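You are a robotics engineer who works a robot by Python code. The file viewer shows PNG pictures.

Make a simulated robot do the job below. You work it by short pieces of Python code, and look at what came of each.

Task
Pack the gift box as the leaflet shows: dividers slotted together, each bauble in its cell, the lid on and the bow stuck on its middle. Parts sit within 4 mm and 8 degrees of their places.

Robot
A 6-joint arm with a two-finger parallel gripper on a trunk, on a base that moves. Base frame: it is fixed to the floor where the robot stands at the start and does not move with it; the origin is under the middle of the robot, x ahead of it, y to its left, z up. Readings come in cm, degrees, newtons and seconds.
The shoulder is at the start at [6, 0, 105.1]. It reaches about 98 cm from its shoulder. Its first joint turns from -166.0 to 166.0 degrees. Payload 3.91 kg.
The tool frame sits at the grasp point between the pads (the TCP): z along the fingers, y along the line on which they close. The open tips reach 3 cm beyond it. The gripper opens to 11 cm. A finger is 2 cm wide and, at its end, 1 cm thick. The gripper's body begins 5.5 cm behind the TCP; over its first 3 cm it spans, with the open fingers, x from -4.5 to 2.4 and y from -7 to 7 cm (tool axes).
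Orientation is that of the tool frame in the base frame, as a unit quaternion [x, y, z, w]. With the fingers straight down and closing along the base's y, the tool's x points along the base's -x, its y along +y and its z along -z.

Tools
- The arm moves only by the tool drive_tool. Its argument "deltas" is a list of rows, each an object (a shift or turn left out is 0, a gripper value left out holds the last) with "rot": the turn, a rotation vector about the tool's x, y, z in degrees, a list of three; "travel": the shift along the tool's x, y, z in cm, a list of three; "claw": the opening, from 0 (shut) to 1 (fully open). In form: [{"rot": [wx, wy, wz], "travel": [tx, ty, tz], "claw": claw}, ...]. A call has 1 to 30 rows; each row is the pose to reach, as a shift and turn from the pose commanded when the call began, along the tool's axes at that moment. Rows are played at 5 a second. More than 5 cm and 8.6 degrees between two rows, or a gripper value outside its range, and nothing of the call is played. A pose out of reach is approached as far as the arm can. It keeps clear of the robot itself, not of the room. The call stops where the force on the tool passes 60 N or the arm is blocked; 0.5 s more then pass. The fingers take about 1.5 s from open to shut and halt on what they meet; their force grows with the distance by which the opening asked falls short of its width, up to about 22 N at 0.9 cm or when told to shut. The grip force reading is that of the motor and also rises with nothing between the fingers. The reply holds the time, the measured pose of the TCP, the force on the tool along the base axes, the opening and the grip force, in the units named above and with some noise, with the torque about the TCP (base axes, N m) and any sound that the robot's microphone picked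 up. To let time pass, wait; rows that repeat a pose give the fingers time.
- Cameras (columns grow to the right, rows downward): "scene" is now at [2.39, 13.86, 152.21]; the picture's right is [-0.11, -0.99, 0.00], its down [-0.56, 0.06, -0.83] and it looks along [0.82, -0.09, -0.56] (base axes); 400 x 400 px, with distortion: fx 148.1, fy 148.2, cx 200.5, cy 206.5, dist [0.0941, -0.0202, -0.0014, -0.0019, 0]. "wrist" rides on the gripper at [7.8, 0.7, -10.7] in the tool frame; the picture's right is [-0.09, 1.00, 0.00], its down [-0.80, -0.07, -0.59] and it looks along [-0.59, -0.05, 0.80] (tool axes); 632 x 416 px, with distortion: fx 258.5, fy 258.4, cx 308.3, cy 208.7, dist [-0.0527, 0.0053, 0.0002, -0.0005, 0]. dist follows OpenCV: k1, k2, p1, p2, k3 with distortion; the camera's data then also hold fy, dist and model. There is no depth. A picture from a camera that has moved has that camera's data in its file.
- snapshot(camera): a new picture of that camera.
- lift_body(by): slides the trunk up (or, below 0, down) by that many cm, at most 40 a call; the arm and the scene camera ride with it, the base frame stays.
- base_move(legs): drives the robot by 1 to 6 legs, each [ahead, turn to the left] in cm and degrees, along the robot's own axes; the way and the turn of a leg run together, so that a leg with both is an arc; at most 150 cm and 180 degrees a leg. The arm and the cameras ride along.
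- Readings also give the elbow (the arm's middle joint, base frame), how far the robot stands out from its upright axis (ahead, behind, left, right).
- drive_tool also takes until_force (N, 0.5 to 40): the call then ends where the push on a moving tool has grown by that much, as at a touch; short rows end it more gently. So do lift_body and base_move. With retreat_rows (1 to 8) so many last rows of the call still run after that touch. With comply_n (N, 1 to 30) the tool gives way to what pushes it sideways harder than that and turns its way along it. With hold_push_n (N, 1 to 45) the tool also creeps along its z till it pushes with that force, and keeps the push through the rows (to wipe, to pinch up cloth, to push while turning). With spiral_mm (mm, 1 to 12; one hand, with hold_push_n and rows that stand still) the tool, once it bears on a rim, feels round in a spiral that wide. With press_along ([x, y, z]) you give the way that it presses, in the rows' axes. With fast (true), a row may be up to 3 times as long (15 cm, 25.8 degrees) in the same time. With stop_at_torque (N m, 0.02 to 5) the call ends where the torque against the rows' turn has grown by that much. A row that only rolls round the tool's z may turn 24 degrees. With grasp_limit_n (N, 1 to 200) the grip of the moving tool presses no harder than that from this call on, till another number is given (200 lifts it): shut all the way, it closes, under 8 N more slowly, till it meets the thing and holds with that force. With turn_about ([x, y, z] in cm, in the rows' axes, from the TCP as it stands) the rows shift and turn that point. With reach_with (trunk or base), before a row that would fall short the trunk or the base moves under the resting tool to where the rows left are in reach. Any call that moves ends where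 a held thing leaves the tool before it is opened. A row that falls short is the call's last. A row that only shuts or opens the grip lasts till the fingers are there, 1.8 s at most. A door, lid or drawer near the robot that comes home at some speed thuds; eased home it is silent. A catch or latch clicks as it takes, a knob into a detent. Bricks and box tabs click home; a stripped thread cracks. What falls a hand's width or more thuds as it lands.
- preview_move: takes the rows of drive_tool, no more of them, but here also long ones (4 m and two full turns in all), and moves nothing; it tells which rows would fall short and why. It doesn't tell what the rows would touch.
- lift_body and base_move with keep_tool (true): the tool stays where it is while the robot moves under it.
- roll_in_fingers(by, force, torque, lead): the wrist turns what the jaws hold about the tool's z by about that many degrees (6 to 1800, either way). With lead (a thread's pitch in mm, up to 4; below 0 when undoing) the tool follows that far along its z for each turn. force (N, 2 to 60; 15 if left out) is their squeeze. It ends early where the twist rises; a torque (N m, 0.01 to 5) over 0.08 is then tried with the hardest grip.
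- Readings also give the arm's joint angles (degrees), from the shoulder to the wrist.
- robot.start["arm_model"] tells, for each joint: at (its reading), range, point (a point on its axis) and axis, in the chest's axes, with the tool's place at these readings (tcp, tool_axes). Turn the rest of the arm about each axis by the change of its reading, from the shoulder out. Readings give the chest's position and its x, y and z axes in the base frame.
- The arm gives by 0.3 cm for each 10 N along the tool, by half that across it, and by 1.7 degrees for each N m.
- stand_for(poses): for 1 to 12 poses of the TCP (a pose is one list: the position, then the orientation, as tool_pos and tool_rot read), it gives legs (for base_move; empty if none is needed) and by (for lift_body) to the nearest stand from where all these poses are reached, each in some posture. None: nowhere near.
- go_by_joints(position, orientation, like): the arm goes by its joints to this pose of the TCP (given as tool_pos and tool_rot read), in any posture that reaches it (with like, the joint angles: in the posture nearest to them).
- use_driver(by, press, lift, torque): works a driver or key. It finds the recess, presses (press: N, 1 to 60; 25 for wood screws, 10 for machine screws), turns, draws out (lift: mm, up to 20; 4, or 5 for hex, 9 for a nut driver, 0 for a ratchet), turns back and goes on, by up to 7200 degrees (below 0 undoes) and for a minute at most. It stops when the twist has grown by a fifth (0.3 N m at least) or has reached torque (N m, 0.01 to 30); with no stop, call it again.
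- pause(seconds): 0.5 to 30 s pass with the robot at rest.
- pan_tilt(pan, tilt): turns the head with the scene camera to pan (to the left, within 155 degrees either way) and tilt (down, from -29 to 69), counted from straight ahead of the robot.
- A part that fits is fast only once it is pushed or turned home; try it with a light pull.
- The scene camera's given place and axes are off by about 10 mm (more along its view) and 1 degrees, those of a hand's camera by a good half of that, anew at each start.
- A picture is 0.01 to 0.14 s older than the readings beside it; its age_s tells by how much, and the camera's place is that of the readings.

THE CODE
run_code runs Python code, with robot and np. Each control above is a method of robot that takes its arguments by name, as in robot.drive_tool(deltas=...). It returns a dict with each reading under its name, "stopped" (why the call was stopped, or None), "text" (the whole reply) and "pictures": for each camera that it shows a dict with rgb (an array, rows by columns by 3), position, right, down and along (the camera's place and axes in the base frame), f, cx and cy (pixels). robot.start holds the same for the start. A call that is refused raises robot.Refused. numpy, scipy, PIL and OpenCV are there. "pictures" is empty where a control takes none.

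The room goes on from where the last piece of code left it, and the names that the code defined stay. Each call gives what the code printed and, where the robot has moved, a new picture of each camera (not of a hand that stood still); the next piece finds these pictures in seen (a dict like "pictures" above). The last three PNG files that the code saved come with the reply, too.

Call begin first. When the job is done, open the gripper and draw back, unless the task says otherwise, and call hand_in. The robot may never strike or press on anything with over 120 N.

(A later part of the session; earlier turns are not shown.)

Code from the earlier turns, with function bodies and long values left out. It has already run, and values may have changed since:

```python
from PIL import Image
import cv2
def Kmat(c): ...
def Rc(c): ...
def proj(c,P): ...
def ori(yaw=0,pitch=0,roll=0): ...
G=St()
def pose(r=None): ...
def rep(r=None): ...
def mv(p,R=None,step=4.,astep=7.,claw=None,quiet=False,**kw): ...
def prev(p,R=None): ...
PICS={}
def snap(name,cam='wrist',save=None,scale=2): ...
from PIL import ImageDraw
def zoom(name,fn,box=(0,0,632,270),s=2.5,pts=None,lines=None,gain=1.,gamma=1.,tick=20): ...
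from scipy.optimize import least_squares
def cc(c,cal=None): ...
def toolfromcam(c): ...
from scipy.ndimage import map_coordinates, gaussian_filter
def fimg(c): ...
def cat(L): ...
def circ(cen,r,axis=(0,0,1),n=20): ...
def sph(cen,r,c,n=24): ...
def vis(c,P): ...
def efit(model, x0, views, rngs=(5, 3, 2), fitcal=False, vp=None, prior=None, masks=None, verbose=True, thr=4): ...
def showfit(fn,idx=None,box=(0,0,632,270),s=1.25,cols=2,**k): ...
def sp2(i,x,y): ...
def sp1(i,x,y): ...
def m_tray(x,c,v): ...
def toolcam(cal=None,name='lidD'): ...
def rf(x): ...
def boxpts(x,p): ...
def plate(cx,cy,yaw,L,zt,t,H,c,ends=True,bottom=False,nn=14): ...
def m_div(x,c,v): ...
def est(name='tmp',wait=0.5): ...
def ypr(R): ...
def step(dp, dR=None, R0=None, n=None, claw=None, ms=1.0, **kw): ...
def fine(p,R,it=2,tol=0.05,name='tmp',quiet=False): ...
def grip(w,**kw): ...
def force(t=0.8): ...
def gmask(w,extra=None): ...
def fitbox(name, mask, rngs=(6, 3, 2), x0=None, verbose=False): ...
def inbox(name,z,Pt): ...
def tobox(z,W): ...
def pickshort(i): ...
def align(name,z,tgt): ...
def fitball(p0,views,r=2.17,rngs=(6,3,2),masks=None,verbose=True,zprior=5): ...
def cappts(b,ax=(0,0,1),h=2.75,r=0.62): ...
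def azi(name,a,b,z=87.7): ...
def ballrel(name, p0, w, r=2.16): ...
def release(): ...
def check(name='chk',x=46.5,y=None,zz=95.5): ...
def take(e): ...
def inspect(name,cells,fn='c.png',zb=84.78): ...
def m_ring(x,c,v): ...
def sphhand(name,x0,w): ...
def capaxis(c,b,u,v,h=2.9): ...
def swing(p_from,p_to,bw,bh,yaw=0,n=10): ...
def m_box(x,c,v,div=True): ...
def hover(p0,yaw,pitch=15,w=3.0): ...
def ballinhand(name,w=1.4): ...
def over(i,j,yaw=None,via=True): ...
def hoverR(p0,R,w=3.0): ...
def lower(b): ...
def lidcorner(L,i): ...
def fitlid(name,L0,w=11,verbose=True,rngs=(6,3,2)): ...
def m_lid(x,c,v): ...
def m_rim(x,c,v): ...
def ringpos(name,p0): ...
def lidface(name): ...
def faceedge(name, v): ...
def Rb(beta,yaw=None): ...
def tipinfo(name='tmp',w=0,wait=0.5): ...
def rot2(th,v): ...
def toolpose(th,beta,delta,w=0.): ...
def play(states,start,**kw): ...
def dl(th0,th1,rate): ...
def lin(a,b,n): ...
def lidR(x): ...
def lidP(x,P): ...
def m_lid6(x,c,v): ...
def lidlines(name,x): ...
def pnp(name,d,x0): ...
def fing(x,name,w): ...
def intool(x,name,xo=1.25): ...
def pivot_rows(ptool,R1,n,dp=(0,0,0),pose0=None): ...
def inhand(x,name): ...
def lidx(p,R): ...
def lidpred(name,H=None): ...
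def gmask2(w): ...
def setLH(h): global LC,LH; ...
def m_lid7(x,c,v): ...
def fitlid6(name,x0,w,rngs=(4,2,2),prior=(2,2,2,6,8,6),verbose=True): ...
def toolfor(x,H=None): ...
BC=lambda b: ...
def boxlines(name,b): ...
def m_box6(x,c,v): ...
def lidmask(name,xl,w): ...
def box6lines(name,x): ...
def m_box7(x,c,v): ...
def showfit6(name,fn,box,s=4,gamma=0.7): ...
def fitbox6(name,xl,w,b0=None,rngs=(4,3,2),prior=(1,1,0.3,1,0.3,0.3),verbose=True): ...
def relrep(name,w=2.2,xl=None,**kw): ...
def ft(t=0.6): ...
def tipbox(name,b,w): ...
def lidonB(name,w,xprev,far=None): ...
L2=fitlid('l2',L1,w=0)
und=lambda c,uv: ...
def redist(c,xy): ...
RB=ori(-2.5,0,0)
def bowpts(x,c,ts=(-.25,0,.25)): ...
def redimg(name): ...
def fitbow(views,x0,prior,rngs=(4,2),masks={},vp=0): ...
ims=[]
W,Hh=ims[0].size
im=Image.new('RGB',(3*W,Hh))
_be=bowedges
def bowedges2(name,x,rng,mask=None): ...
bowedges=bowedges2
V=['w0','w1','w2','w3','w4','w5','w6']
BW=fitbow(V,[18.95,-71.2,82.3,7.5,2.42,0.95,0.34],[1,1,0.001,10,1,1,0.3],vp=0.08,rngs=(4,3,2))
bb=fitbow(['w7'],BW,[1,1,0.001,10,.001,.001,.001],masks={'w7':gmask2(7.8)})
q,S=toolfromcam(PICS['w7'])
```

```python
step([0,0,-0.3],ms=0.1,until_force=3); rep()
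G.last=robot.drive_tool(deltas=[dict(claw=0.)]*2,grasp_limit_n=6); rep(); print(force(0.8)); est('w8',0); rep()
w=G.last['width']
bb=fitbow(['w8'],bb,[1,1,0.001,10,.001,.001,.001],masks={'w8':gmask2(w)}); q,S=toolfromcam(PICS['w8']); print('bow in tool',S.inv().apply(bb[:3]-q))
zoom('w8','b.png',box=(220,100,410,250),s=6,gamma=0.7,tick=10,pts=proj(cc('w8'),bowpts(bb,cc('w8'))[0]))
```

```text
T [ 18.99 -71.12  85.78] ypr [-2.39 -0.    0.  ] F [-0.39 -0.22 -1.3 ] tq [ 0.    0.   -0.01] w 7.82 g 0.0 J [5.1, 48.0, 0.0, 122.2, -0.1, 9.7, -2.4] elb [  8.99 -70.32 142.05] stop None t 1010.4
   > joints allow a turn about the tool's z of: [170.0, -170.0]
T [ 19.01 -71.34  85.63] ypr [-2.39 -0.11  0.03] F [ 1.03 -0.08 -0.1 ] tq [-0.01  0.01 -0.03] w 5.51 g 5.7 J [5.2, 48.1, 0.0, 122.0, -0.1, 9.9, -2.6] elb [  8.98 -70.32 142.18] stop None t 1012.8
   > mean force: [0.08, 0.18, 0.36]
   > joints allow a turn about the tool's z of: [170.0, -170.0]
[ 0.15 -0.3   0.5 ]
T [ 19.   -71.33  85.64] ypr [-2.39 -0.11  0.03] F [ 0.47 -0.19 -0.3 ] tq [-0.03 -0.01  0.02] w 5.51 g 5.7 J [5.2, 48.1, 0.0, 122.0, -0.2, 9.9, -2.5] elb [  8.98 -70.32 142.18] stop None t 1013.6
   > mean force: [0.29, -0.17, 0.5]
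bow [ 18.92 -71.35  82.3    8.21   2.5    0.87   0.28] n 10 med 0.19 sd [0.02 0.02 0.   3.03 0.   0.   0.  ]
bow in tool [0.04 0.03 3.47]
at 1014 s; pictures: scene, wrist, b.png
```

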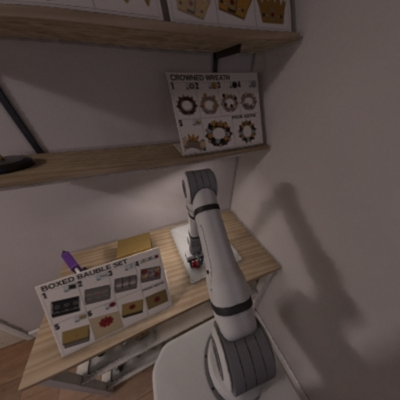

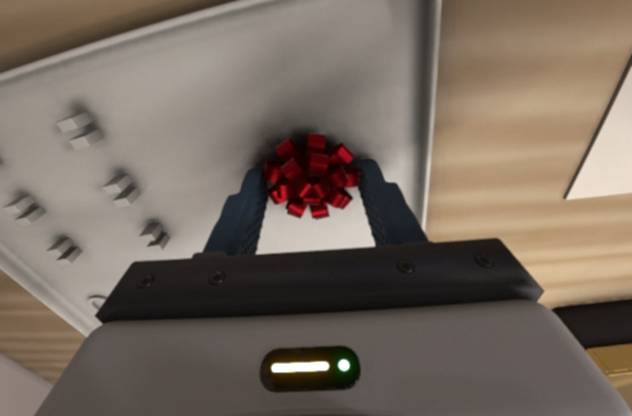

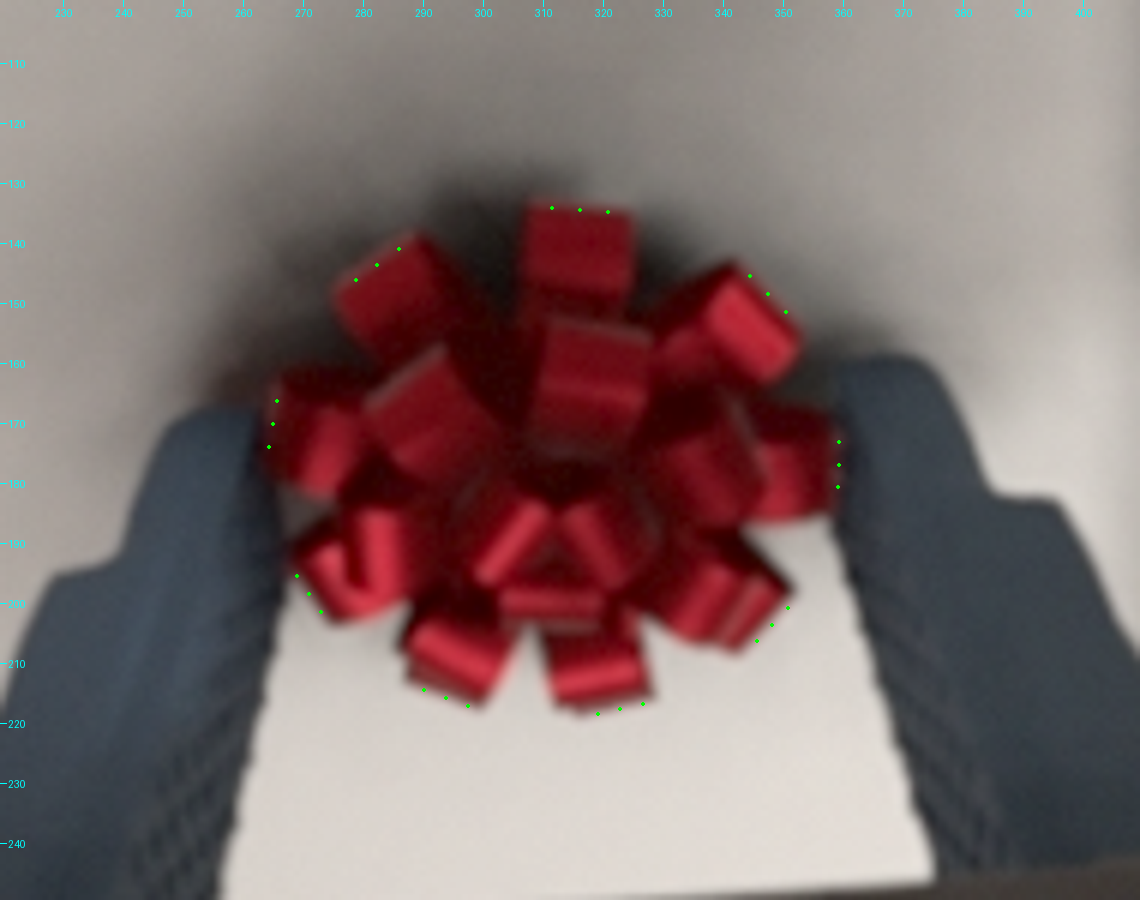

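```python
def bowhand(name,w=5.5,zt=3.45,ph=None):
    q,S=toolfromcam(PICS[name]); p=q+S.apply([0,0,zt]); yaw=ypr(S)[0]
    x=fitbow([name],np.r_[p,7.6+2.4+yaw if ph is None else ph,BW[4:]],[1,1,0.001,5,.001,.001,.001],masks={name:gmask2(w)}); print('bow in tool',S.inv().apply(x[:3]-q)); return x
step([0,0,3],ms=0.5); rep(); est('w9'); bowhand('w9')
zoom('w9','b.png',box=(220,100,410,250),s=6,gamma=0.7,tick=10)
mv([22,-71,96],RB,step=2,quiet=True); mv([42,-64,97],ori(-5,0,0),step=3,quiet=True)
RP=ori(-7.2,0,0)
mv([43.9,-39.2,96],RP,step=2.5); est('x0'); L3=fitlid('x0',L2,w=5.5); xb_=bowhand('x0'); print(L3)
```

```text
T [ 18.97 -71.23  88.74] ypr [-2.39 -0.11  0.03] F [-0.64 -0.06 -0.5 ] tq [-0.05 -0.    0.  ] w 5.51 g 6.0 J [5.1, 43.7, 0.0, 123.4, -0.1, 12.8, -2.5] elb [  7.03 -70.19 144.43] stop None t 1015.1
   > joints allow a turn about the tool's z of: [170.0, -170.0]
bow [ 18.8  -71.19  85.28   7.99   2.5    0.87   0.28] n 10 med 0.13 sd [0.01 0.02 0.   2.59 0.   0.   0.  ]
bow in tool [0.06 0.02 3.45]
T [ 43.81 -39.28  95.99] ypr [-7.    0.36  0.03] F [1.11 0.22 0.  ] tq [ 0.02 -0.    0.  ] w 5.51 g 5.4 J [-22.7, 66.9, 0.0, 50.7, -0.1, 62.1, 30.2] elb [ 12.04 -52.53 130.47] stop None t 1021.4
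   > joints allow a turn about the tool's z of: [140.0, -200.0]
n 134 median px 0.13 x [ 43.99 -39.15  -1.07  -0.03] sd [0.01 0.01 0.05 0.01]
bow [ 43.8  -39.13  92.66   3.3    2.5    0.87   0.28] n 10 med 0.06 sd [0.01 0.02 0.   2.54 0.   0.   0.  ]
bow in tool [0.09 0.   3.45]
[ 43.99 -39.15  88.65  -1.07  12.82  18.7    2.24]
at 1022 s; pictures: scene, wrist, b.png
```

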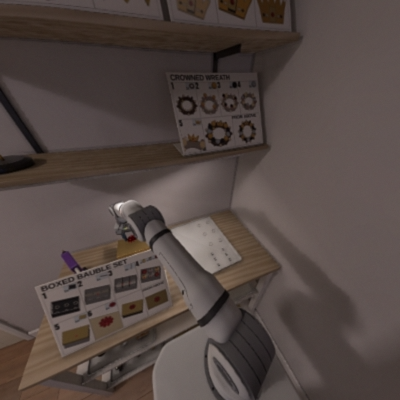

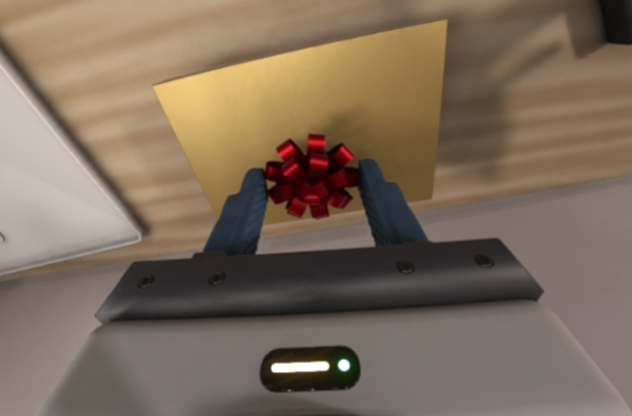

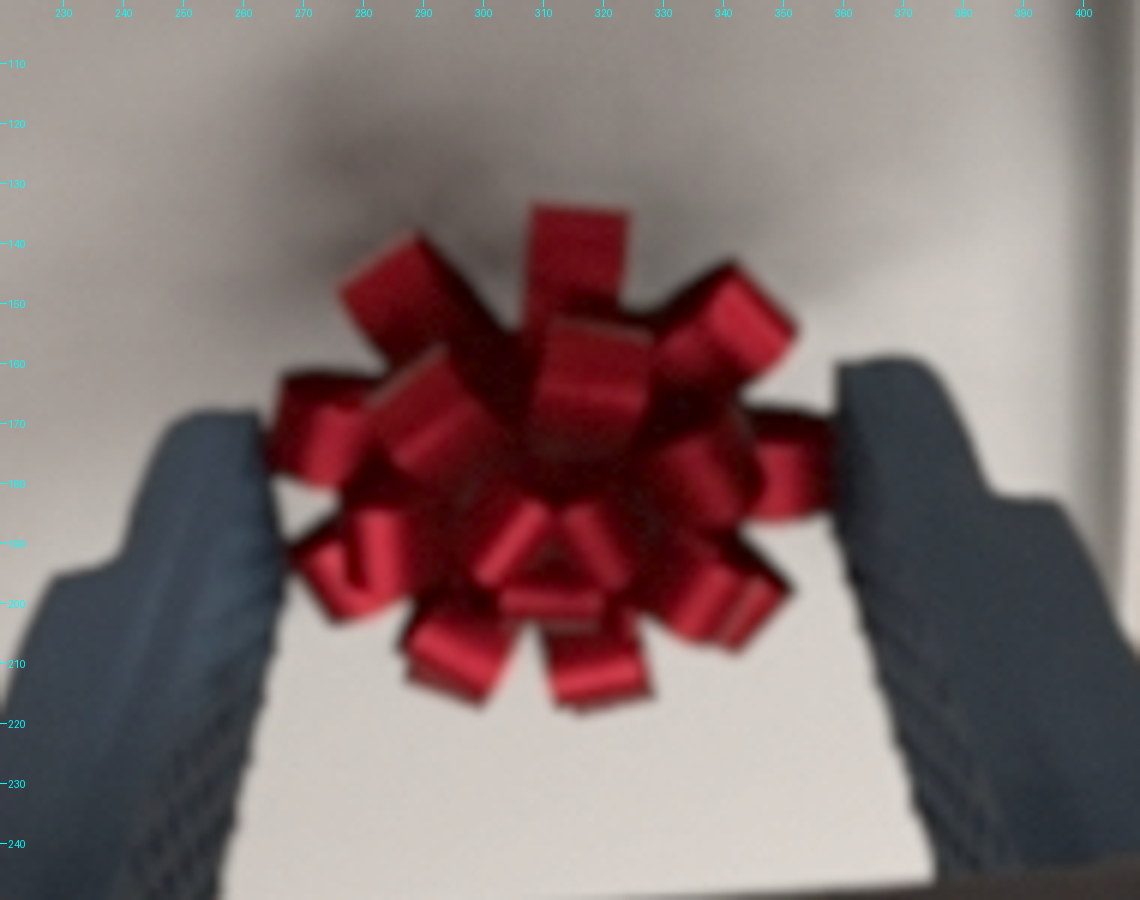

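```python
def bowlid(name,w=5.5):
    q,S=toolfromcam(PICS[name]); ex=q+S.apply(np.array([[3*np.cos(a),3*np.sin(a),z] for a in np.arange(0,6.3,.4) for z in(0.5,3.4)]))
    def m(x,c,v): return m_lid(np.r_[x[0],x[1],88.68+x[3],x[2],12.82,18.70,2.24],c,v)
    mk=gmask2(w); k=np.ones_like(mk); cv2.fillConvexPoly(k,cv2.convexHull(proj(cc(name),ex).astype(np.int32)),0)
    z=efit(m,np.r_[43.95,-39.17,-1.1,0],[name],rngs=(6,3,2),masks={name:mk&cv2.erode(k,np.ones((5,5),np.uint8))},prior=np.array([3,3,10,0.3]))
    x=bowhand(name,w); d=np.r_[x[:2]-z[:2],x[2]-88.68-z[3]]; print('bow - lid',d,'turn',x[3]-z[2],'tool',ypr(S)); return d,z
mv([43.98,-39.17,93.2],RP,step=1,quiet=True); fine([44.0,-39.17,92.6],RP,it=1,name='x1')
d,z=bowlid('x1')
for i in range(3):
    if np.abs(d[:2]).max()<0.06: break
    step([-d[0],-d[1],0],n=2); est('x1'); d,z=bowlid('x1')
rep(); zoom('x1','a.png',box=(80,0,540,270),s=2.5,pts=proj(cc('x1'),m_lid(np.r_[z[0],z[1],88.68+z[3],z[2],12.82,18.70,2.24],cc('x1'),'x1')[0]))
```

```text
fine err [0.05 0.05 0.05] [ 0.26 -0.27  0.2 ]
n 129 median px 0.17 x [ 43.83 -39.25  -1.08  -0.09] sd [0.   0.01 0.04 0.01]
bow [ 43.8  -39.19  89.08   2.83   2.5    0.87   0.28] n 10 med 0.07 sd [0.01 0.02 0.   2.56 0.   0.   0.  ]
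bow in tool [0.08 0.01 3.45]
bow - lid [-0.03  0.07  0.49] turn 3.913029589458647 tool [-7.44 -0.19 -0.42]
n 127 median px 0.18 x [ 43.93 -39.17  -1.11  -0.19] sd [0.   0.01 0.04 0.01]
bow [ 43.94 -39.12  89.07   2.68   2.5    0.87   0.28] n 10 med 0.05 sd [0.01 0.02 0.   2.59 0.   0.   0.  ]
bow in tool [0.07 0.01 3.45]
bow - lid [0.01 0.05 0.58] turn 3.7905665906052506 tool [-7.47 -0.23 -0.25]
T [ 44.1  -39.16  92.68] ypr [-7.36 -0.28 -0.17] F [ 0.78 -0.28 -1.  ] tq [-0.01 -0.01  0.02] w 5.51 g 5.4 J [-22.7, 70.7, 0.0, 48.3, -0.2, 61.3, 30.5] elb [ 12.59 -52.34 127.92] stop None t 1025.5
   > mean force: [-0.14, 0.05, -0.1]
at 1026 s; pictures: scene, wrist, a.png
```

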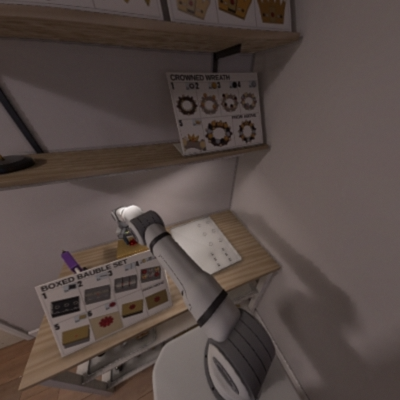

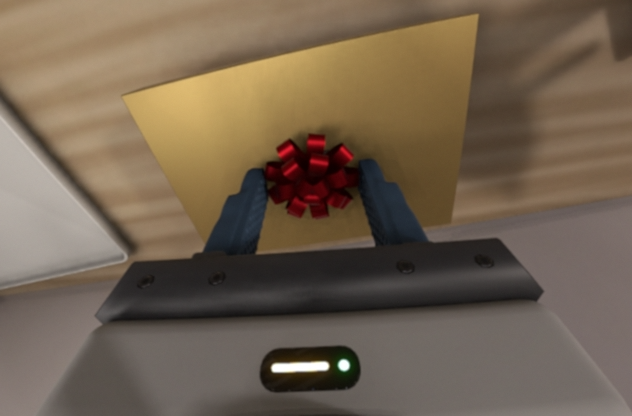

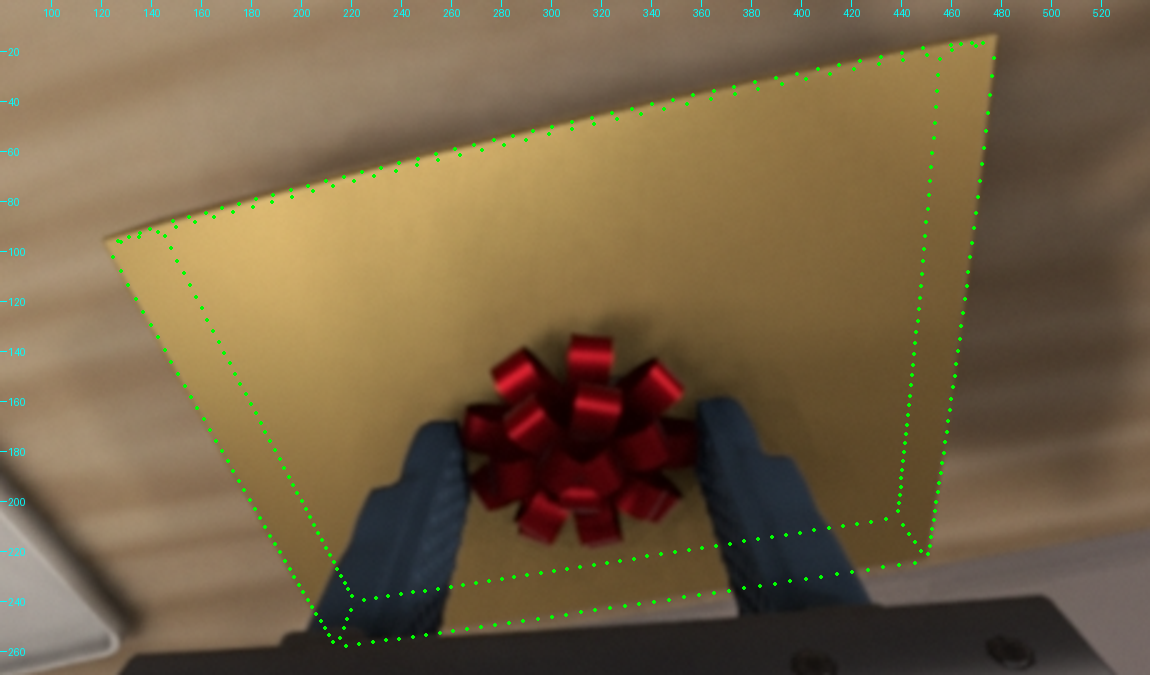

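```python
def snd(r): return [l for l in r['text'].split('\n') if any(k in l for k in('sound','hear','click','mic'))]
r=step([0,-0.03,-0.9],ms=0.08,until_force=2.5); rep(); print(snd(r)); print(force(0.6)); est('x2',0); d,z=bowlid('x2')
zoom('x2','b.png',box=(220,100,410,250),s=6,gamma=0.7,tick=10)
```

```text
T [ 44.09 -39.21  92.24] ypr [-7.36 -0.28 -0.17] F [-0.55 -0.47  0.2 ] tq [-0.01 -0.    0.03] w 5.51 g 5.7 J [-22.7, 71.1, 0.0, 48.2, -0.2, 61.1, 30.5] elb [ 12.61 -52.42 127.5 ] stop stopped in row 9: the force on the tool changed by as much as was asked; the commanded pose now lies on the row's line, as far along as the tool got t 1027.9
   > joints allow a turn about the tool's z of: [140.0, -200.0]
   > stopped in row 9: the force on the tool changed by as much as was asked; the commanded pose now lies on the row's line, as far along as the tool got
[]
[-0.44 -0.18  0.54]
n 123 median px 0.17 x [ 44.03 -39.19  -1.11  -0.11] sd [0.   0.01 0.04 0.01]
bow [ 44.   -39.16  88.76   2.87   2.5    0.87   0.28] n 10 med 0.11 sd [0.01 0.02 0.   2.6  0.   0.   0.  ]
bow in tool [0.08 0.01 3.45]
bow - lid [-0.03  0.03  0.18] turn 3.981336908306532 tool [-7.46 -0.18 -0.32]
at 1028 s; pictures: scene, wrist, b.png
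```

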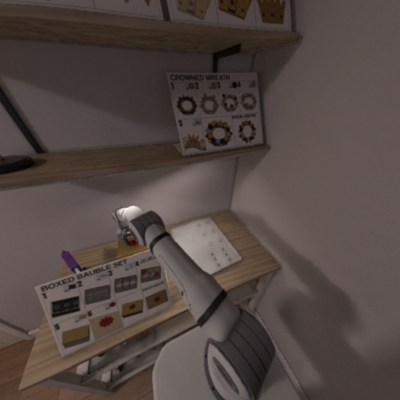

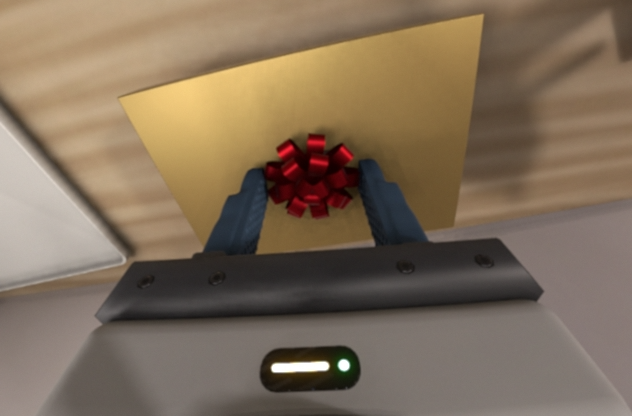

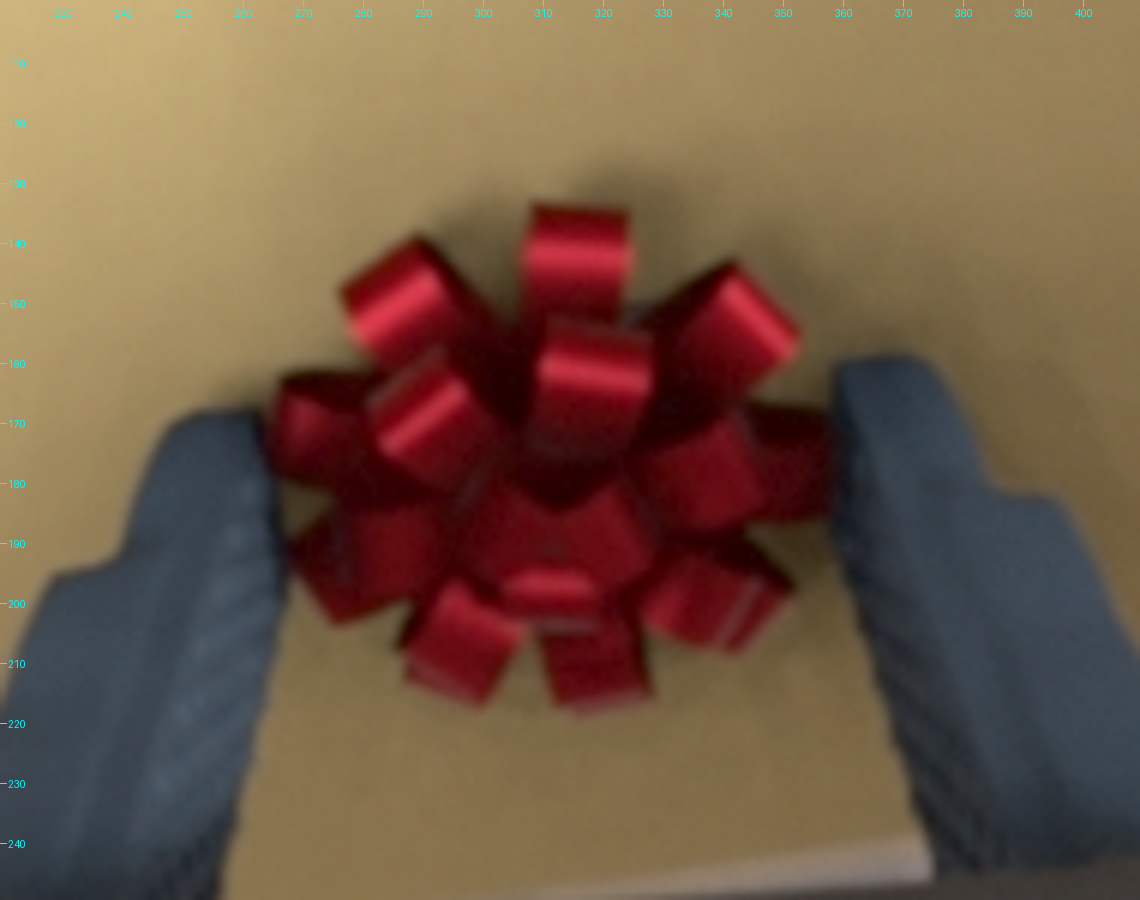

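```python
r=step([0,0,-0.2],n=3); print(snd(r),force(1.0),snd(G.last)); rep()
r=grip(7.6); print(snd(r),force(0.5))
step([0,0,5.5],ms=0.8); rep()
prev([43.9,-39.2,98],ori(89,0,0))
mv([43.9,-39.2,98],ori(89,0,0),astep=8); est('x3')
def bowlid2(name,w):
    c=cc(name); ex=np.array([[43.95+3.1*np.cos(a),-39.17+3.1*np.sin(a),z] for a in np.arange(0,6.3,.4) for z in(88.7,91.5)])
    def m(x,c,v): return m_lid(np.r_[x[0],x[1],88.68+x[3],x[2],12.82,18.70,2.24],c,v)
    mk=gmask2(w); k=np.ones_like(mk); cv2.fillConvexPoly(k,cv2.convexHull(proj(c,ex).astype(np.int32)),0)
    z=efit(m,np.r_[43.95,-39.17,-1.1,0],[name],rngs=(6,3,2),masks={name:mk&cv2.erode(k,np.ones((5,5),np.uint8))},prior=np.array([3,3,10,0.3]))
    x=fitbow([name],np.r_[z[0],z[1],88.68+z[3],2.8,BW[4:]],[1,1,0.001,5,.001,.001,.001],masks={name:mk}); print('bow - lid',x[:2]-z[:2],'turn',x[3]-z[2]); return x,z
x,z=bowlid2('x3',7.6)
zoom('x3','a.png',box=(120,0,500,270),s=3,pts=np.r_[proj(cc('x3'),m_lid(np.r_[z[0],z[1],88.68+z[3],z[2],12.82,18.70,2.24],cc('x3'),'x3')[0]),proj(cc('x3'),bowpts(x,cc('x3'))[0])])
```

```text
[] [-0.82 -0.06  4.12] []
T [ 44.1  -39.21  92.23] ypr [-7.36 -0.28 -0.17] F [-1.03  0.08  5.5 ] tq [-0.02  0.05  0.02] w 5.51 g 5.9 J [-22.7, 71.1, 0.0, 48.1, -0.2, 61.1, 30.5] elb [ 12.6  -52.42 127.65] stop None t 1030.1
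   > mean force: [-0.65, -0.5, 4.12]
[] [-0.09  0.23  0.23]
T [ 44.03 -39.18  97.46] ypr [-7.36 -0.28 -0.17] F [ 0.31 -0.44 -0.5 ] tq [-0.02 -0.02  0.01] w 7.59 g 0.1 J [-22.7, 66.5, 0.0, 49.1, -0.2, 64.7, 30.4] elb [ 11.69 -52.91 130.63] stop None t 1033.6
   > joints allow a turn about the tool's z of: [140.0, -200.0]
every row is in reach
T [ 43.84 -39.17  97.95] ypr [89.17 -0.09 -0.31] F [ 0.56 -1.33 -0.3 ] tq [0.02 0.03 0.06] w 7.59 g 0.1 J [-22.8, 65.2, 0.0, 51.2, -0.2, 63.3, -66.0] elb [ 11.59 -52.82 131.37] stop None t 1036.5
   > joints allow a turn about the tool's z of: [230.0, -100.0]
n 100 median px 0.18 x [ 43.9  -39.03  -1.36  -0.03] sd [0.01 0.01 0.09 0.02]
bow [ 43.98 -38.98  88.65   2.69   2.5    0.87   0.28] n 24 med 0.19 sd [0.01 0.02 0.   2.55 0.   0.   0.  ]
bow - lid [0.09 0.05] turn 4.046261618898896
at 1037 s; pictures: scene, wrist, a.png
```

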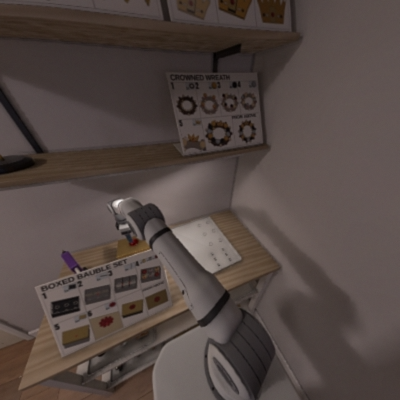

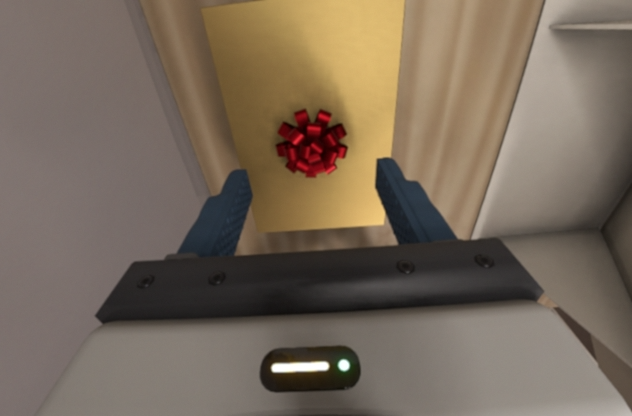

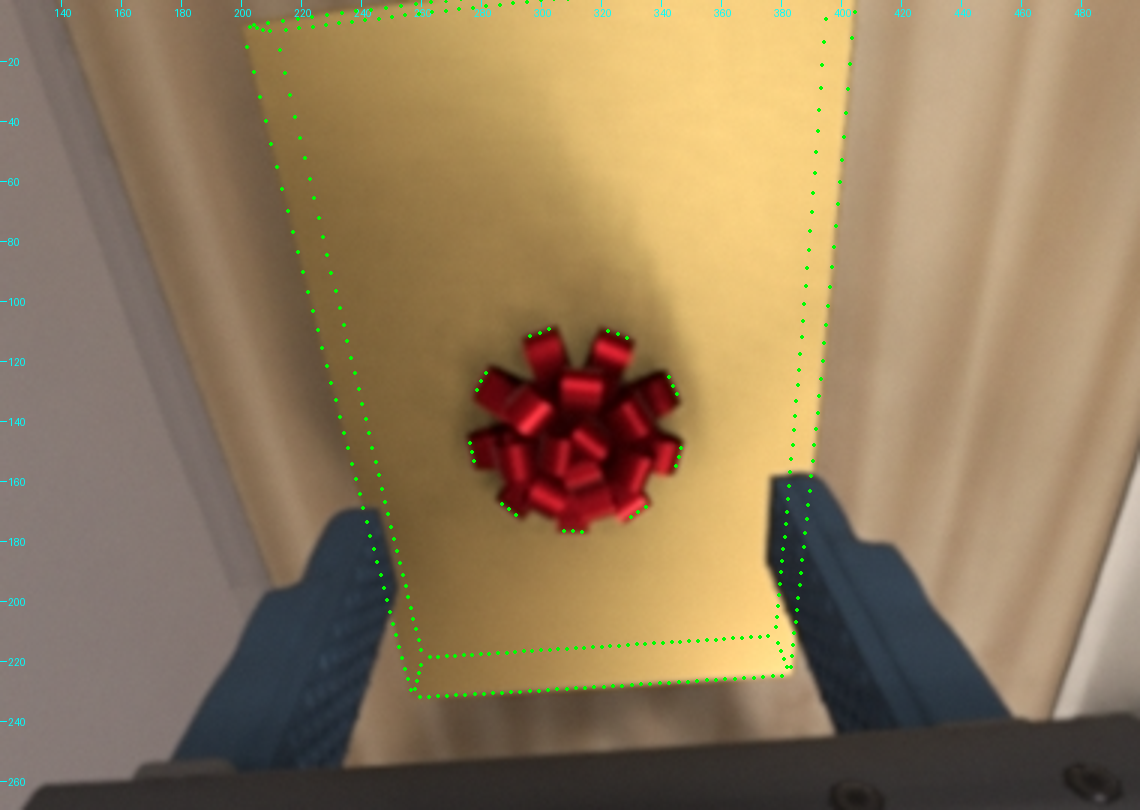

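```python
mv([43.97,-39.15,98],RP,astep=8,quiet=True,claw=0.); grip(0); fine([43.97,-39.15,96],RP,it=1)
r=step([0,0,-3],ms=0.12,until_force=2.5); rep(); print(snd(r)); print(force(0.5))
for i in range(6):
    r=step([0,0,-0.13],n=2); F=force(0.5); print(F,pose()[0],snd(r),snd(G.last))
    if F[2]>9.5: break
print(force(2.0),snd(G.last)); snap('x4'); zoom('x4','b.png',box=(220,100,410,250),s=6,gamma=0.7,tick=10)
```

```text
fine err [ 0.03 -0.11 -0.03] [-0.04  0.11 -0.25]
T [ 44.03 -39.15  94.55] ypr [-7.    0.03  0.11] F [-0.25 -0.56  1.3 ] tq [-0.03  0.05  0.02] w 0.0 g 11.8 J [-22.8, 68.4, 0.0, 49.8, 0.0, 61.6, 29.9] elb [ 12.25 -52.58 129.34] stop stopped in row 15: the force on the tool changed by as much as was asked; the commanded pose now lies on the row's line, as far along as the tool got t 1046.8
   > joints allow a turn about the tool's z of: [140.0, -200.0]
   > stopped in row 15: the force on the tool changed by as much as was asked; the commanded pose now lies on the row's line, as far along as the tool got
[]
[ 0.51 -0.28  1.11]
[-0.56 -0.3   3.08] [ 43.89 -39.15  94.58] [] []
[-0.15 -0.52  4.7 ] [ 43.89 -39.15  94.58] [] []
[-0.41 -0.22  6.39] [ 43.89 -39.15  94.58] [] []
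[-0.51 -0.74  7.67] [ 43.89 -39.15  94.58] [] []
[-0.58 -0.51 11.36] [ 43.89 -39.14  94.57] [] []
[-0.79 -0.71 10.87] []
at 1055 s; pictures: scene, wrist, b.png
```

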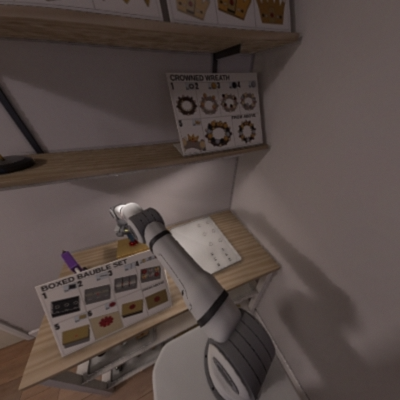

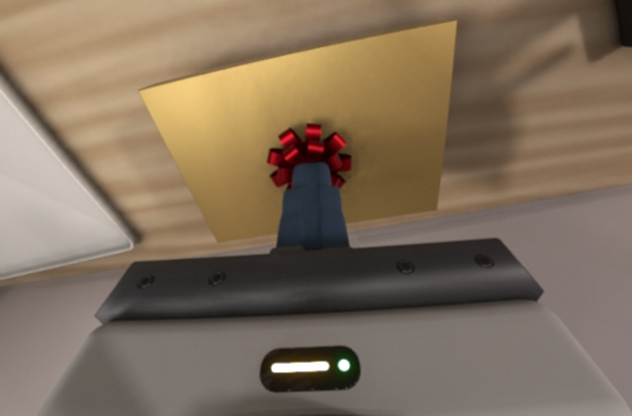

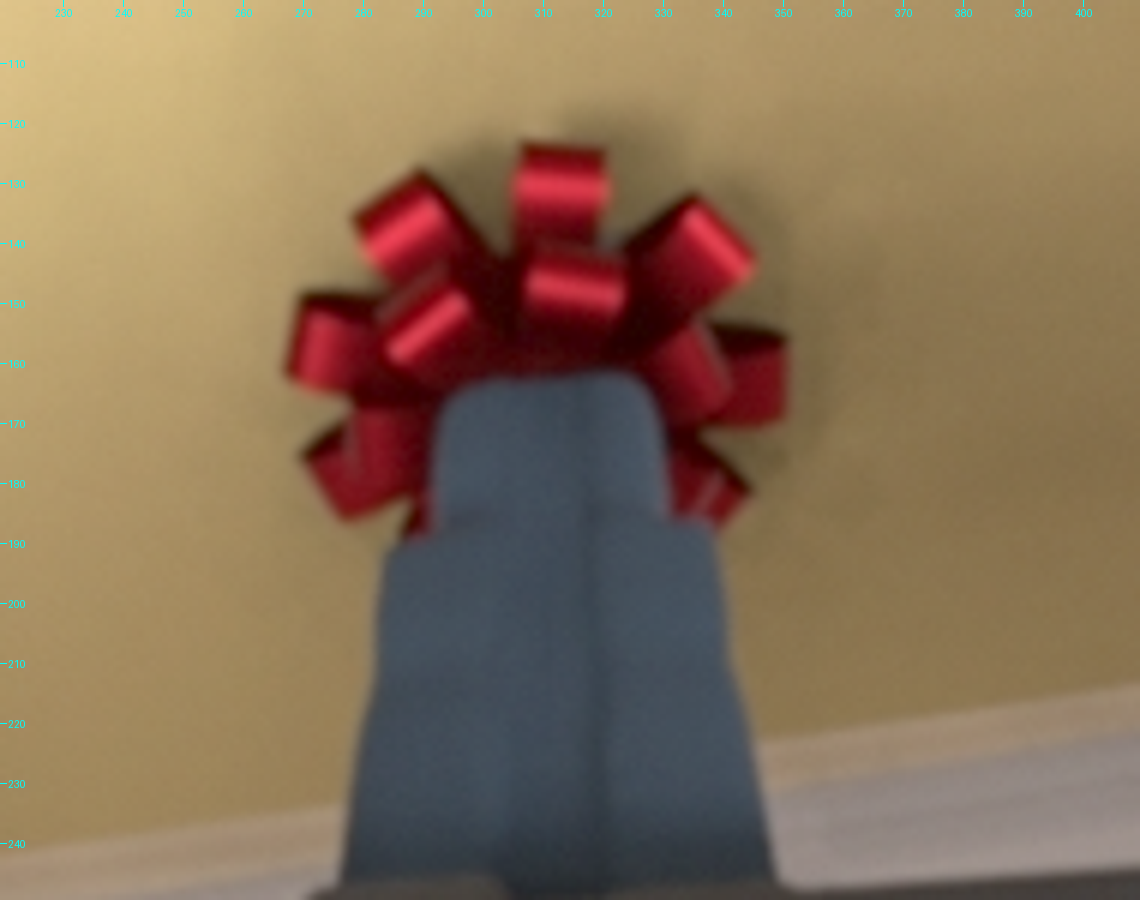

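```python
step([0,0,1.6],ms=0.3); grip(7.6); fine([44.05,-39.18,93.5],RP,it=1,name='y0'); mv([44.05,-39.18,92.35],RP,step=0.3,until_force=3,quiet=True); est('y0')
x,z=bowlid2('y0',7.6); q,S=toolfromcam(PICS['y0']); e=S.inv().apply(x[:3]-q); print('bow in tool',e)
step(S.apply([e[0],e[1],0]),n=2)
G.last=robot.drive_tool(deltas=[dict(claw=0.)]*2,grasp_limit_n=5); rep(); print(force(1.5)); est('y1',0); d,z=bowlid('y1')
```

```text
fine err [0.13 0.02 0.01] [-0.11  0.05 -0.24]
n 114 median px 0.12 x [ 44.06 -39.22  -1.06  -0.14] sd [0.   0.01 0.05 0.01]
bow [ 44.07 -39.2   88.54   2.6    2.5    0.87   0.28] n 18 med 0.19 sd [0.01 0.01 0.   2.29 0.   0.   0.  ]
bow - lid [0.01 0.02] turn 3.658190771850779
bow in tool [-0.   -0.07  3.66]
T [ 44.09 -39.27  92.27] ypr [-7.36  0.03  0.11] F [-0.17  1.19  0.7 ] tq [ 0.02 -0.02  0.  ] w 5.5 g 5.1 J [-22.6, 70.8, 0.0, 48.8, 0.1, 60.4, 30.2] elb [ 12.33 -52.23 127.82] stop None t 1063.7
   > mean force: [-0.16, -0.04, 0.05]
   > joints allow a turn about the tool's z of: [140.0, -200.0]
[-0.1   0.63  0.82]
n 124 median px 0.17 x [ 43.99 -39.26  -1.04  -0.11] sd [0.   0.01 0.04 0.01]
bow [ 43.96 -39.23  88.73   2.6    2.5    0.87   0.28] n 10 med 0.15 sd [0.01 0.02 0.   2.61 0.   0.   0.  ]
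bow in tool [0.13 0.   3.45]
bow - lid [-0.02  0.03  0.15] turn 3.6418962350923194 tool [-7.4   0.01 -0.02]
at 1065 s; pictures: scene, wrist
```

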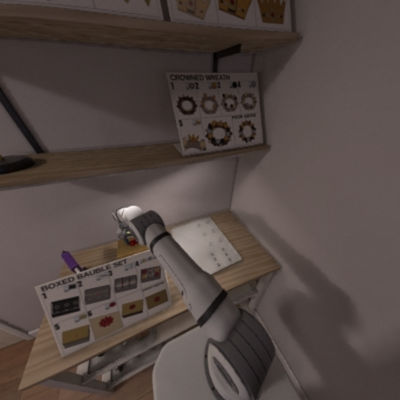

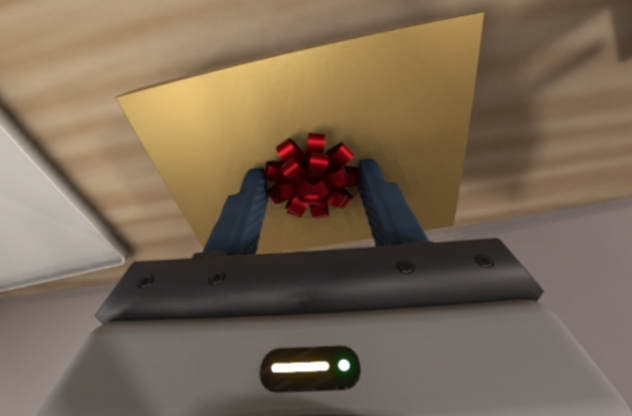

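```python
G.up=0
for i in range(3):
    r=step([0,0,0.15],n=2); G.up+=0.15; F=force(1.2); print('F',F,pose()[0],snd(r),snd(G.last)); est('y2',0); d,z=bowlid('y2')
    if F[2]<-1.4: break
```

```text
F [ 0.08  0.09 -0.41] [ 44.   -39.18  92.39] [] []
n 125 median px 0.19 x [ 44.06 -39.25  -0.97   0.07] sd [0.   0.01 0.04 0.01]
bow [ 44.04 -39.21  88.9    2.76   2.5    0.87   0.28] n 10 med 0.12 sd [0.01 0.02 0.   2.6  0.   0.   0.  ]
bow in tool [0.13 0.   3.45]
bow - lid [-0.02  0.04  0.15] turn 3.731762263315547 tool [-7.34 -0.05 -0.08]
F [ 0.14  0.08 -0.53] [ 43.94 -39.28  92.57] [] []
n 125 median px 0.17 x [ 43.83 -39.41  -1.09   0.42] sd [0.   0.01 0.04 0.01]
bow [ 43.81 -39.37  89.26   3.16   2.5    0.87   0.28] n 10 med 0.13 sd [0.01 0.02 0.   2.59 0.   0.   0.  ]
bow in tool [0.13 0.   3.45]
bow - lid [-0.02  0.04  0.16] turn 4.252137637242726 tool [-7.47  0.01 -0.1 ]
F [-0.16  0.06 -0.77] [ 44.1  -39.41  92.68] [] []
n 125 median px 0.16 x [ 44.01 -39.32  -1.03   0.4 ] sd [0.   0.01 0.04 0.01]
bow [ 43.99 -39.29  89.24   2.99   2.5    0.87   0.28] n 10 med 0.13 sd [0.01 0.02 0.   2.6  0.   0.   0.  ]
bow in tool [0.13 0.   3.45]
bow - lid [-0.03  0.03  0.16] turn 4.023282808420149 tool [-7.41  0.05  0.  ]
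at 1071 s; pictures: scene, wrist
```

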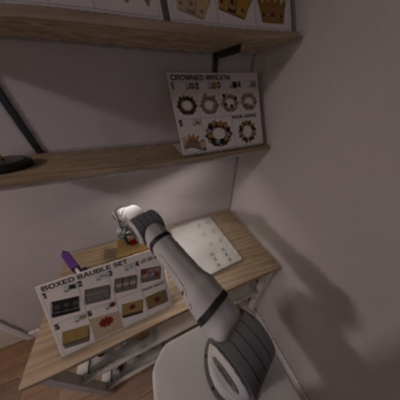

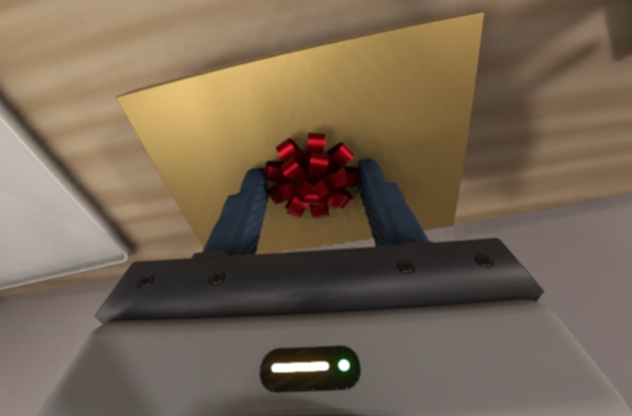

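```python
r=step([-0.03,0.08,-0.9],ms=0.08,until_force=2.5); rep(); print(snd(r),force(0.5))
step([0,0,-0.15],n=2); print(force(0.8))
grip(9.0); print(force(0.5))
r=step([0,0,-0.8],ms=0.1,until_force=4); rep(); print(snd(r),force(0.5))
for i in range(9):
    r=step([0,0,-0.16],n=2); F=force(0.5); print(F,pose()[0],snd(r),snd(G.last))
    if F[2]>19: break
print(force(1.0),snd(G.last))
step([0,0,1.5],ms=0.3); mv([43.9,-39.2,98],ori(-1.2,0,0),step=1.5); est('y3'); x,z=bowlid2('y3',9)
```

```text
T [ 44.02 -39.38  92.19] ypr [-7.36  0.03  0.11] F [-0.92  0.25  1.3 ] tq [ 0.01  0.01 -0.01] w 5.5 g 5.7 J [-22.7, 70.7, 0.0, 49.1, 0.1, 60.2, 30.2] elb [ 12.75 -52.46 127.55] stop stopped in row 10: the force on the tool changed by as much as was asked; the commanded pose now lies on the row's line, as far along as the tool got t 1073.3
   > joints allow a turn about the tool's z of: [140.0, -200.0]
   > stopped in row 10: the force on the tool changed by as much as was asked; the commanded pose now lies on the row's line, as far along as the tool got
[] [ 0.21 -0.33  1.1 ]
[-1.45 -0.03  2.62]
[-0.15  0.5   0.08]
T [ 43.94 -39.17  91.89] ypr [-7.36  0.11 -0.03] F [-0.22  0.39  2.2 ] tq [-0.04  0.05 -0.02] w 8.99 g 0.1 J [-22.7, 71.2, 0.0, 48.4, 0.0, 60.3, 30.3] elb [ 12.58 -52.24 127.13] stop stopped in row 6: the force on the tool changed by as much as was asked; the commanded pose now lies on the row's line, as far along as the tool got t 1078.3
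   > joints allow a turn about the tool's z of: [140.0, -200.0]
   > stopped in row 6: the force on the tool changed by as much as was asked; the commanded pose now lies on the row's line, as far along as the tool got
[] [-0.25  0.09  2.09]
[-0.47 -0.17  4.17] [ 43.94 -39.18  91.86] [] []
[-0.33  0.34  6.75] [ 43.94 -39.18  91.84] [] []
[-0.88 -0.38  8.79] [ 44.14 -39.26  91.78] [] []
[ 1.07 -0.72 11.35] [ 44.13 -39.25  91.75] [] []
[ 0.65 -0.91 13.3 ] [ 44.13 -39.25  91.74] [] []
[ 0.45 -1.42 16.74] [ 44.14 -39.16  91.78] [] []
[ 0.54 -1.25 18.37] [ 44.14 -39.16  91.77] [] []
[ 0.21 -0.97 20.33] [ 44.13 -39.14  91.76] [] []
[ 0.12 -1.03 20.04] []
T [ 44.1  -39.05  98.04] ypr [-1.19  0.05 -0.25] F [-0.67  0.44 -0.9 ] tq [0.01 0.04 0.04] w 8.99 g 0.0 J [-22.8, 66.1, 0.0, 49.1, -0.3, 65.0, 24.3] elb [ 11.76 -52.48 130.89] stop None t 1090.8
   > joints allow a turn about the tool's z of: [140.0, -190.0]
n 132 median px 0.2 x [ 43.94 -39.19  -1.17  -0.16] sd [0.01 0.01 0.06 0.01]
bow [ 43.9  -39.15  88.52   2.83   2.5    0.87   0.28] n 24 med 0.15 sd [0.01 0.01 0.   2.48 0.   0.   0.  ]
bow - lid [-0.05  0.03] turn 3.994505080678276
at 1091 s; pictures: scene, wrist
```

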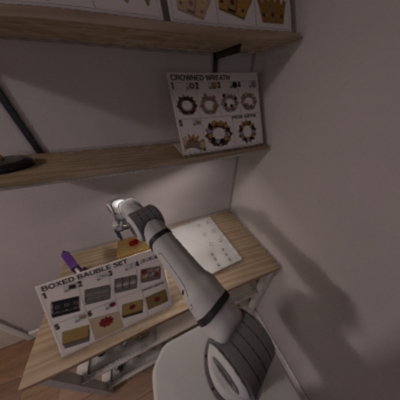

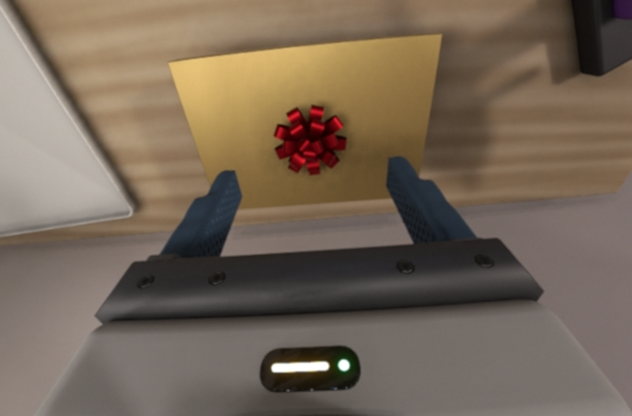

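```python
mv([42,-64,98],ori(0,0,0),step=3,quiet=True); mv([27,-80,102],ori(0,0,0),step=3,claw=1.); est('tr1')
def ortho(name,z,X=(4,60),Y=(-106,-56),s=14):
    gx=np.arange(X[0],X[1],1/s); gy=np.arange(Y[0],Y[1],1/s); GX,GY=np.meshgrid(gx,gy,indexing='ij'); P=np.c_[GX.ravel(),GY.ravel(),np.full(GX.size,z)]
    c=cc(name); d=(P-c['position'])@Rc(c); xy=d[:,:2]/d[:,2:]; k=c['dist']; r2=(xy**2).sum(1); f=1+k[0]*r2+k[1]*r2**2; K=Kmat(c)
    u=(xy[:,0]*f+2*k[2]*xy[:,0]*xy[:,1]+k[3]*(r2+2*xy[:,0]**2))*K[0,0]+K[0,2]; v=(xy[:,1]*f+k[2]*(r2+2*xy[:,1]**2)+2*k[3]*xy[:,0]*xy[:,1])*K[1,1]+K[1,2]; u[(d[:,2]<1)|(r2>4)]=-10
    a=cv2.remap(c['rgb'],u.reshape(GX.shape).astype(np.float32),v.reshape(GX.shape).astype(np.float32),cv2.INTER_CUBIC)
    im=Image.fromarray(a); dr=ImageDraw.Draw(im)
    for x_ in range(int(np.ceil(X[0]/5)*5),X[1],5):
        dr.text((2,(x_-X[0])*s-5),str(x_),fill=(0,255,255))
        for y_ in range(int(np.ceil(Y[0]/5)*5),Y[1],5):
            px,py=(y_-Y[0])*s,(x_-X[0])*s; dr.line([px-3,py,px+3,py],fill=(0,255,255)); dr.line([px,py-3,px,py+3],fill=(0,255,255))
    for y_ in range(int(np.ceil(Y[0]/5)*5),Y[1],5): dr.text(((y_-Y[0])*s-10,2),str(y_),fill=(0,255,255))
    return im
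for n in ['tray1','cal0','cal1','cal2','cal3','cal4','cal5','cal6','lidA','lidB','lidC','lidD','dvA','dvB','bA','bB','l0','l1','l3']: print(n,PICS[n]['tool'][0],ypr(PICS[n]['tool'][1]))
A=[ortho(n,83.3) for n in('tray1','tr1')]; im=Image.new('RGB',(2*A[0].width,A[0].height)); im.paste(A[0],(0,0)); im.paste(A[1],(A[0].width,0)); im.save('a.png')
```

```text
T [ 26.74 -80.55 101.9 ] ypr [0.34 0.29 0.15] F [-0.75  0.5   0.8 ] tq [0.03 0.05 0.  ] w 11.0 g 0.1 J [14.7, 34.4, 0.0, 107.2, 0.3, 38.1, -15.1] elb [  1.64 -73.82 149.03] stop None t 1095.4
   > joints allow a turn about the tool's z of: [180.0, -150.0]
tray1 [ 19.8  -85.05 108.21] [-0.14 -0.11  0.03]
cal0 [ 34.21 -85.05  99.91] [-0.14 -0.03 -0.11]
cal1 [ 25.88 -79.91  98.91] [35.37  0.12 -0.22]
cal2 [ 22.1  -87.87  98.06] [-34.86  -0.12   0.23]
cal3 [ 16.92 -85.    95.92] [-0.05 24.99  0.07]
cal4 [ 21.94 -92.16  96.1 ] [69.89  4.88 -0.09]
cal5 [ 24.03 -83.97  97.74] [-79.95   5.09   0.06]
cal6 [ 21.99 -85.07  94.25] [-0.35 -9.88  0.2 ]
lidA [ 42.73 -83.02  98.5 ] [ 0.48 -0.08  0.14]
lidB [ 46.23 -82.86  94.31] [-0.21 14.9   0.09]
lidC [ 39.99 -80.05  97.02] [-60.09   0.42   0.22]
lidD [ 40.23 -83.88  96.92] [60.13 -0.15  0.49]
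dvA [ 15.91 -90.2   95.63] [89.94  0.15  0.21]
dvB [ 22.13 -87.77  94.24] [45.53 -0.32 -0.03]
bA [ 28.81 -77.94  93.2 ] [ 0.37 -0.07 -0.22]
bB [ 24.01 -80.11  89.99] [ 0.04 30.13 -0.15]
l0 [ 41.87 -82.09  96.75] [-0.25 -0.11  0.03]
l1 [ 43.63 -39.27  98.07] [-1.44 -0.1  -0.33]
l3 [ 41.81 -76.25  97.15] [ 0.01 -0.25 -0.04]
at 1096 s; pictures: scene, wrist, a.png
```

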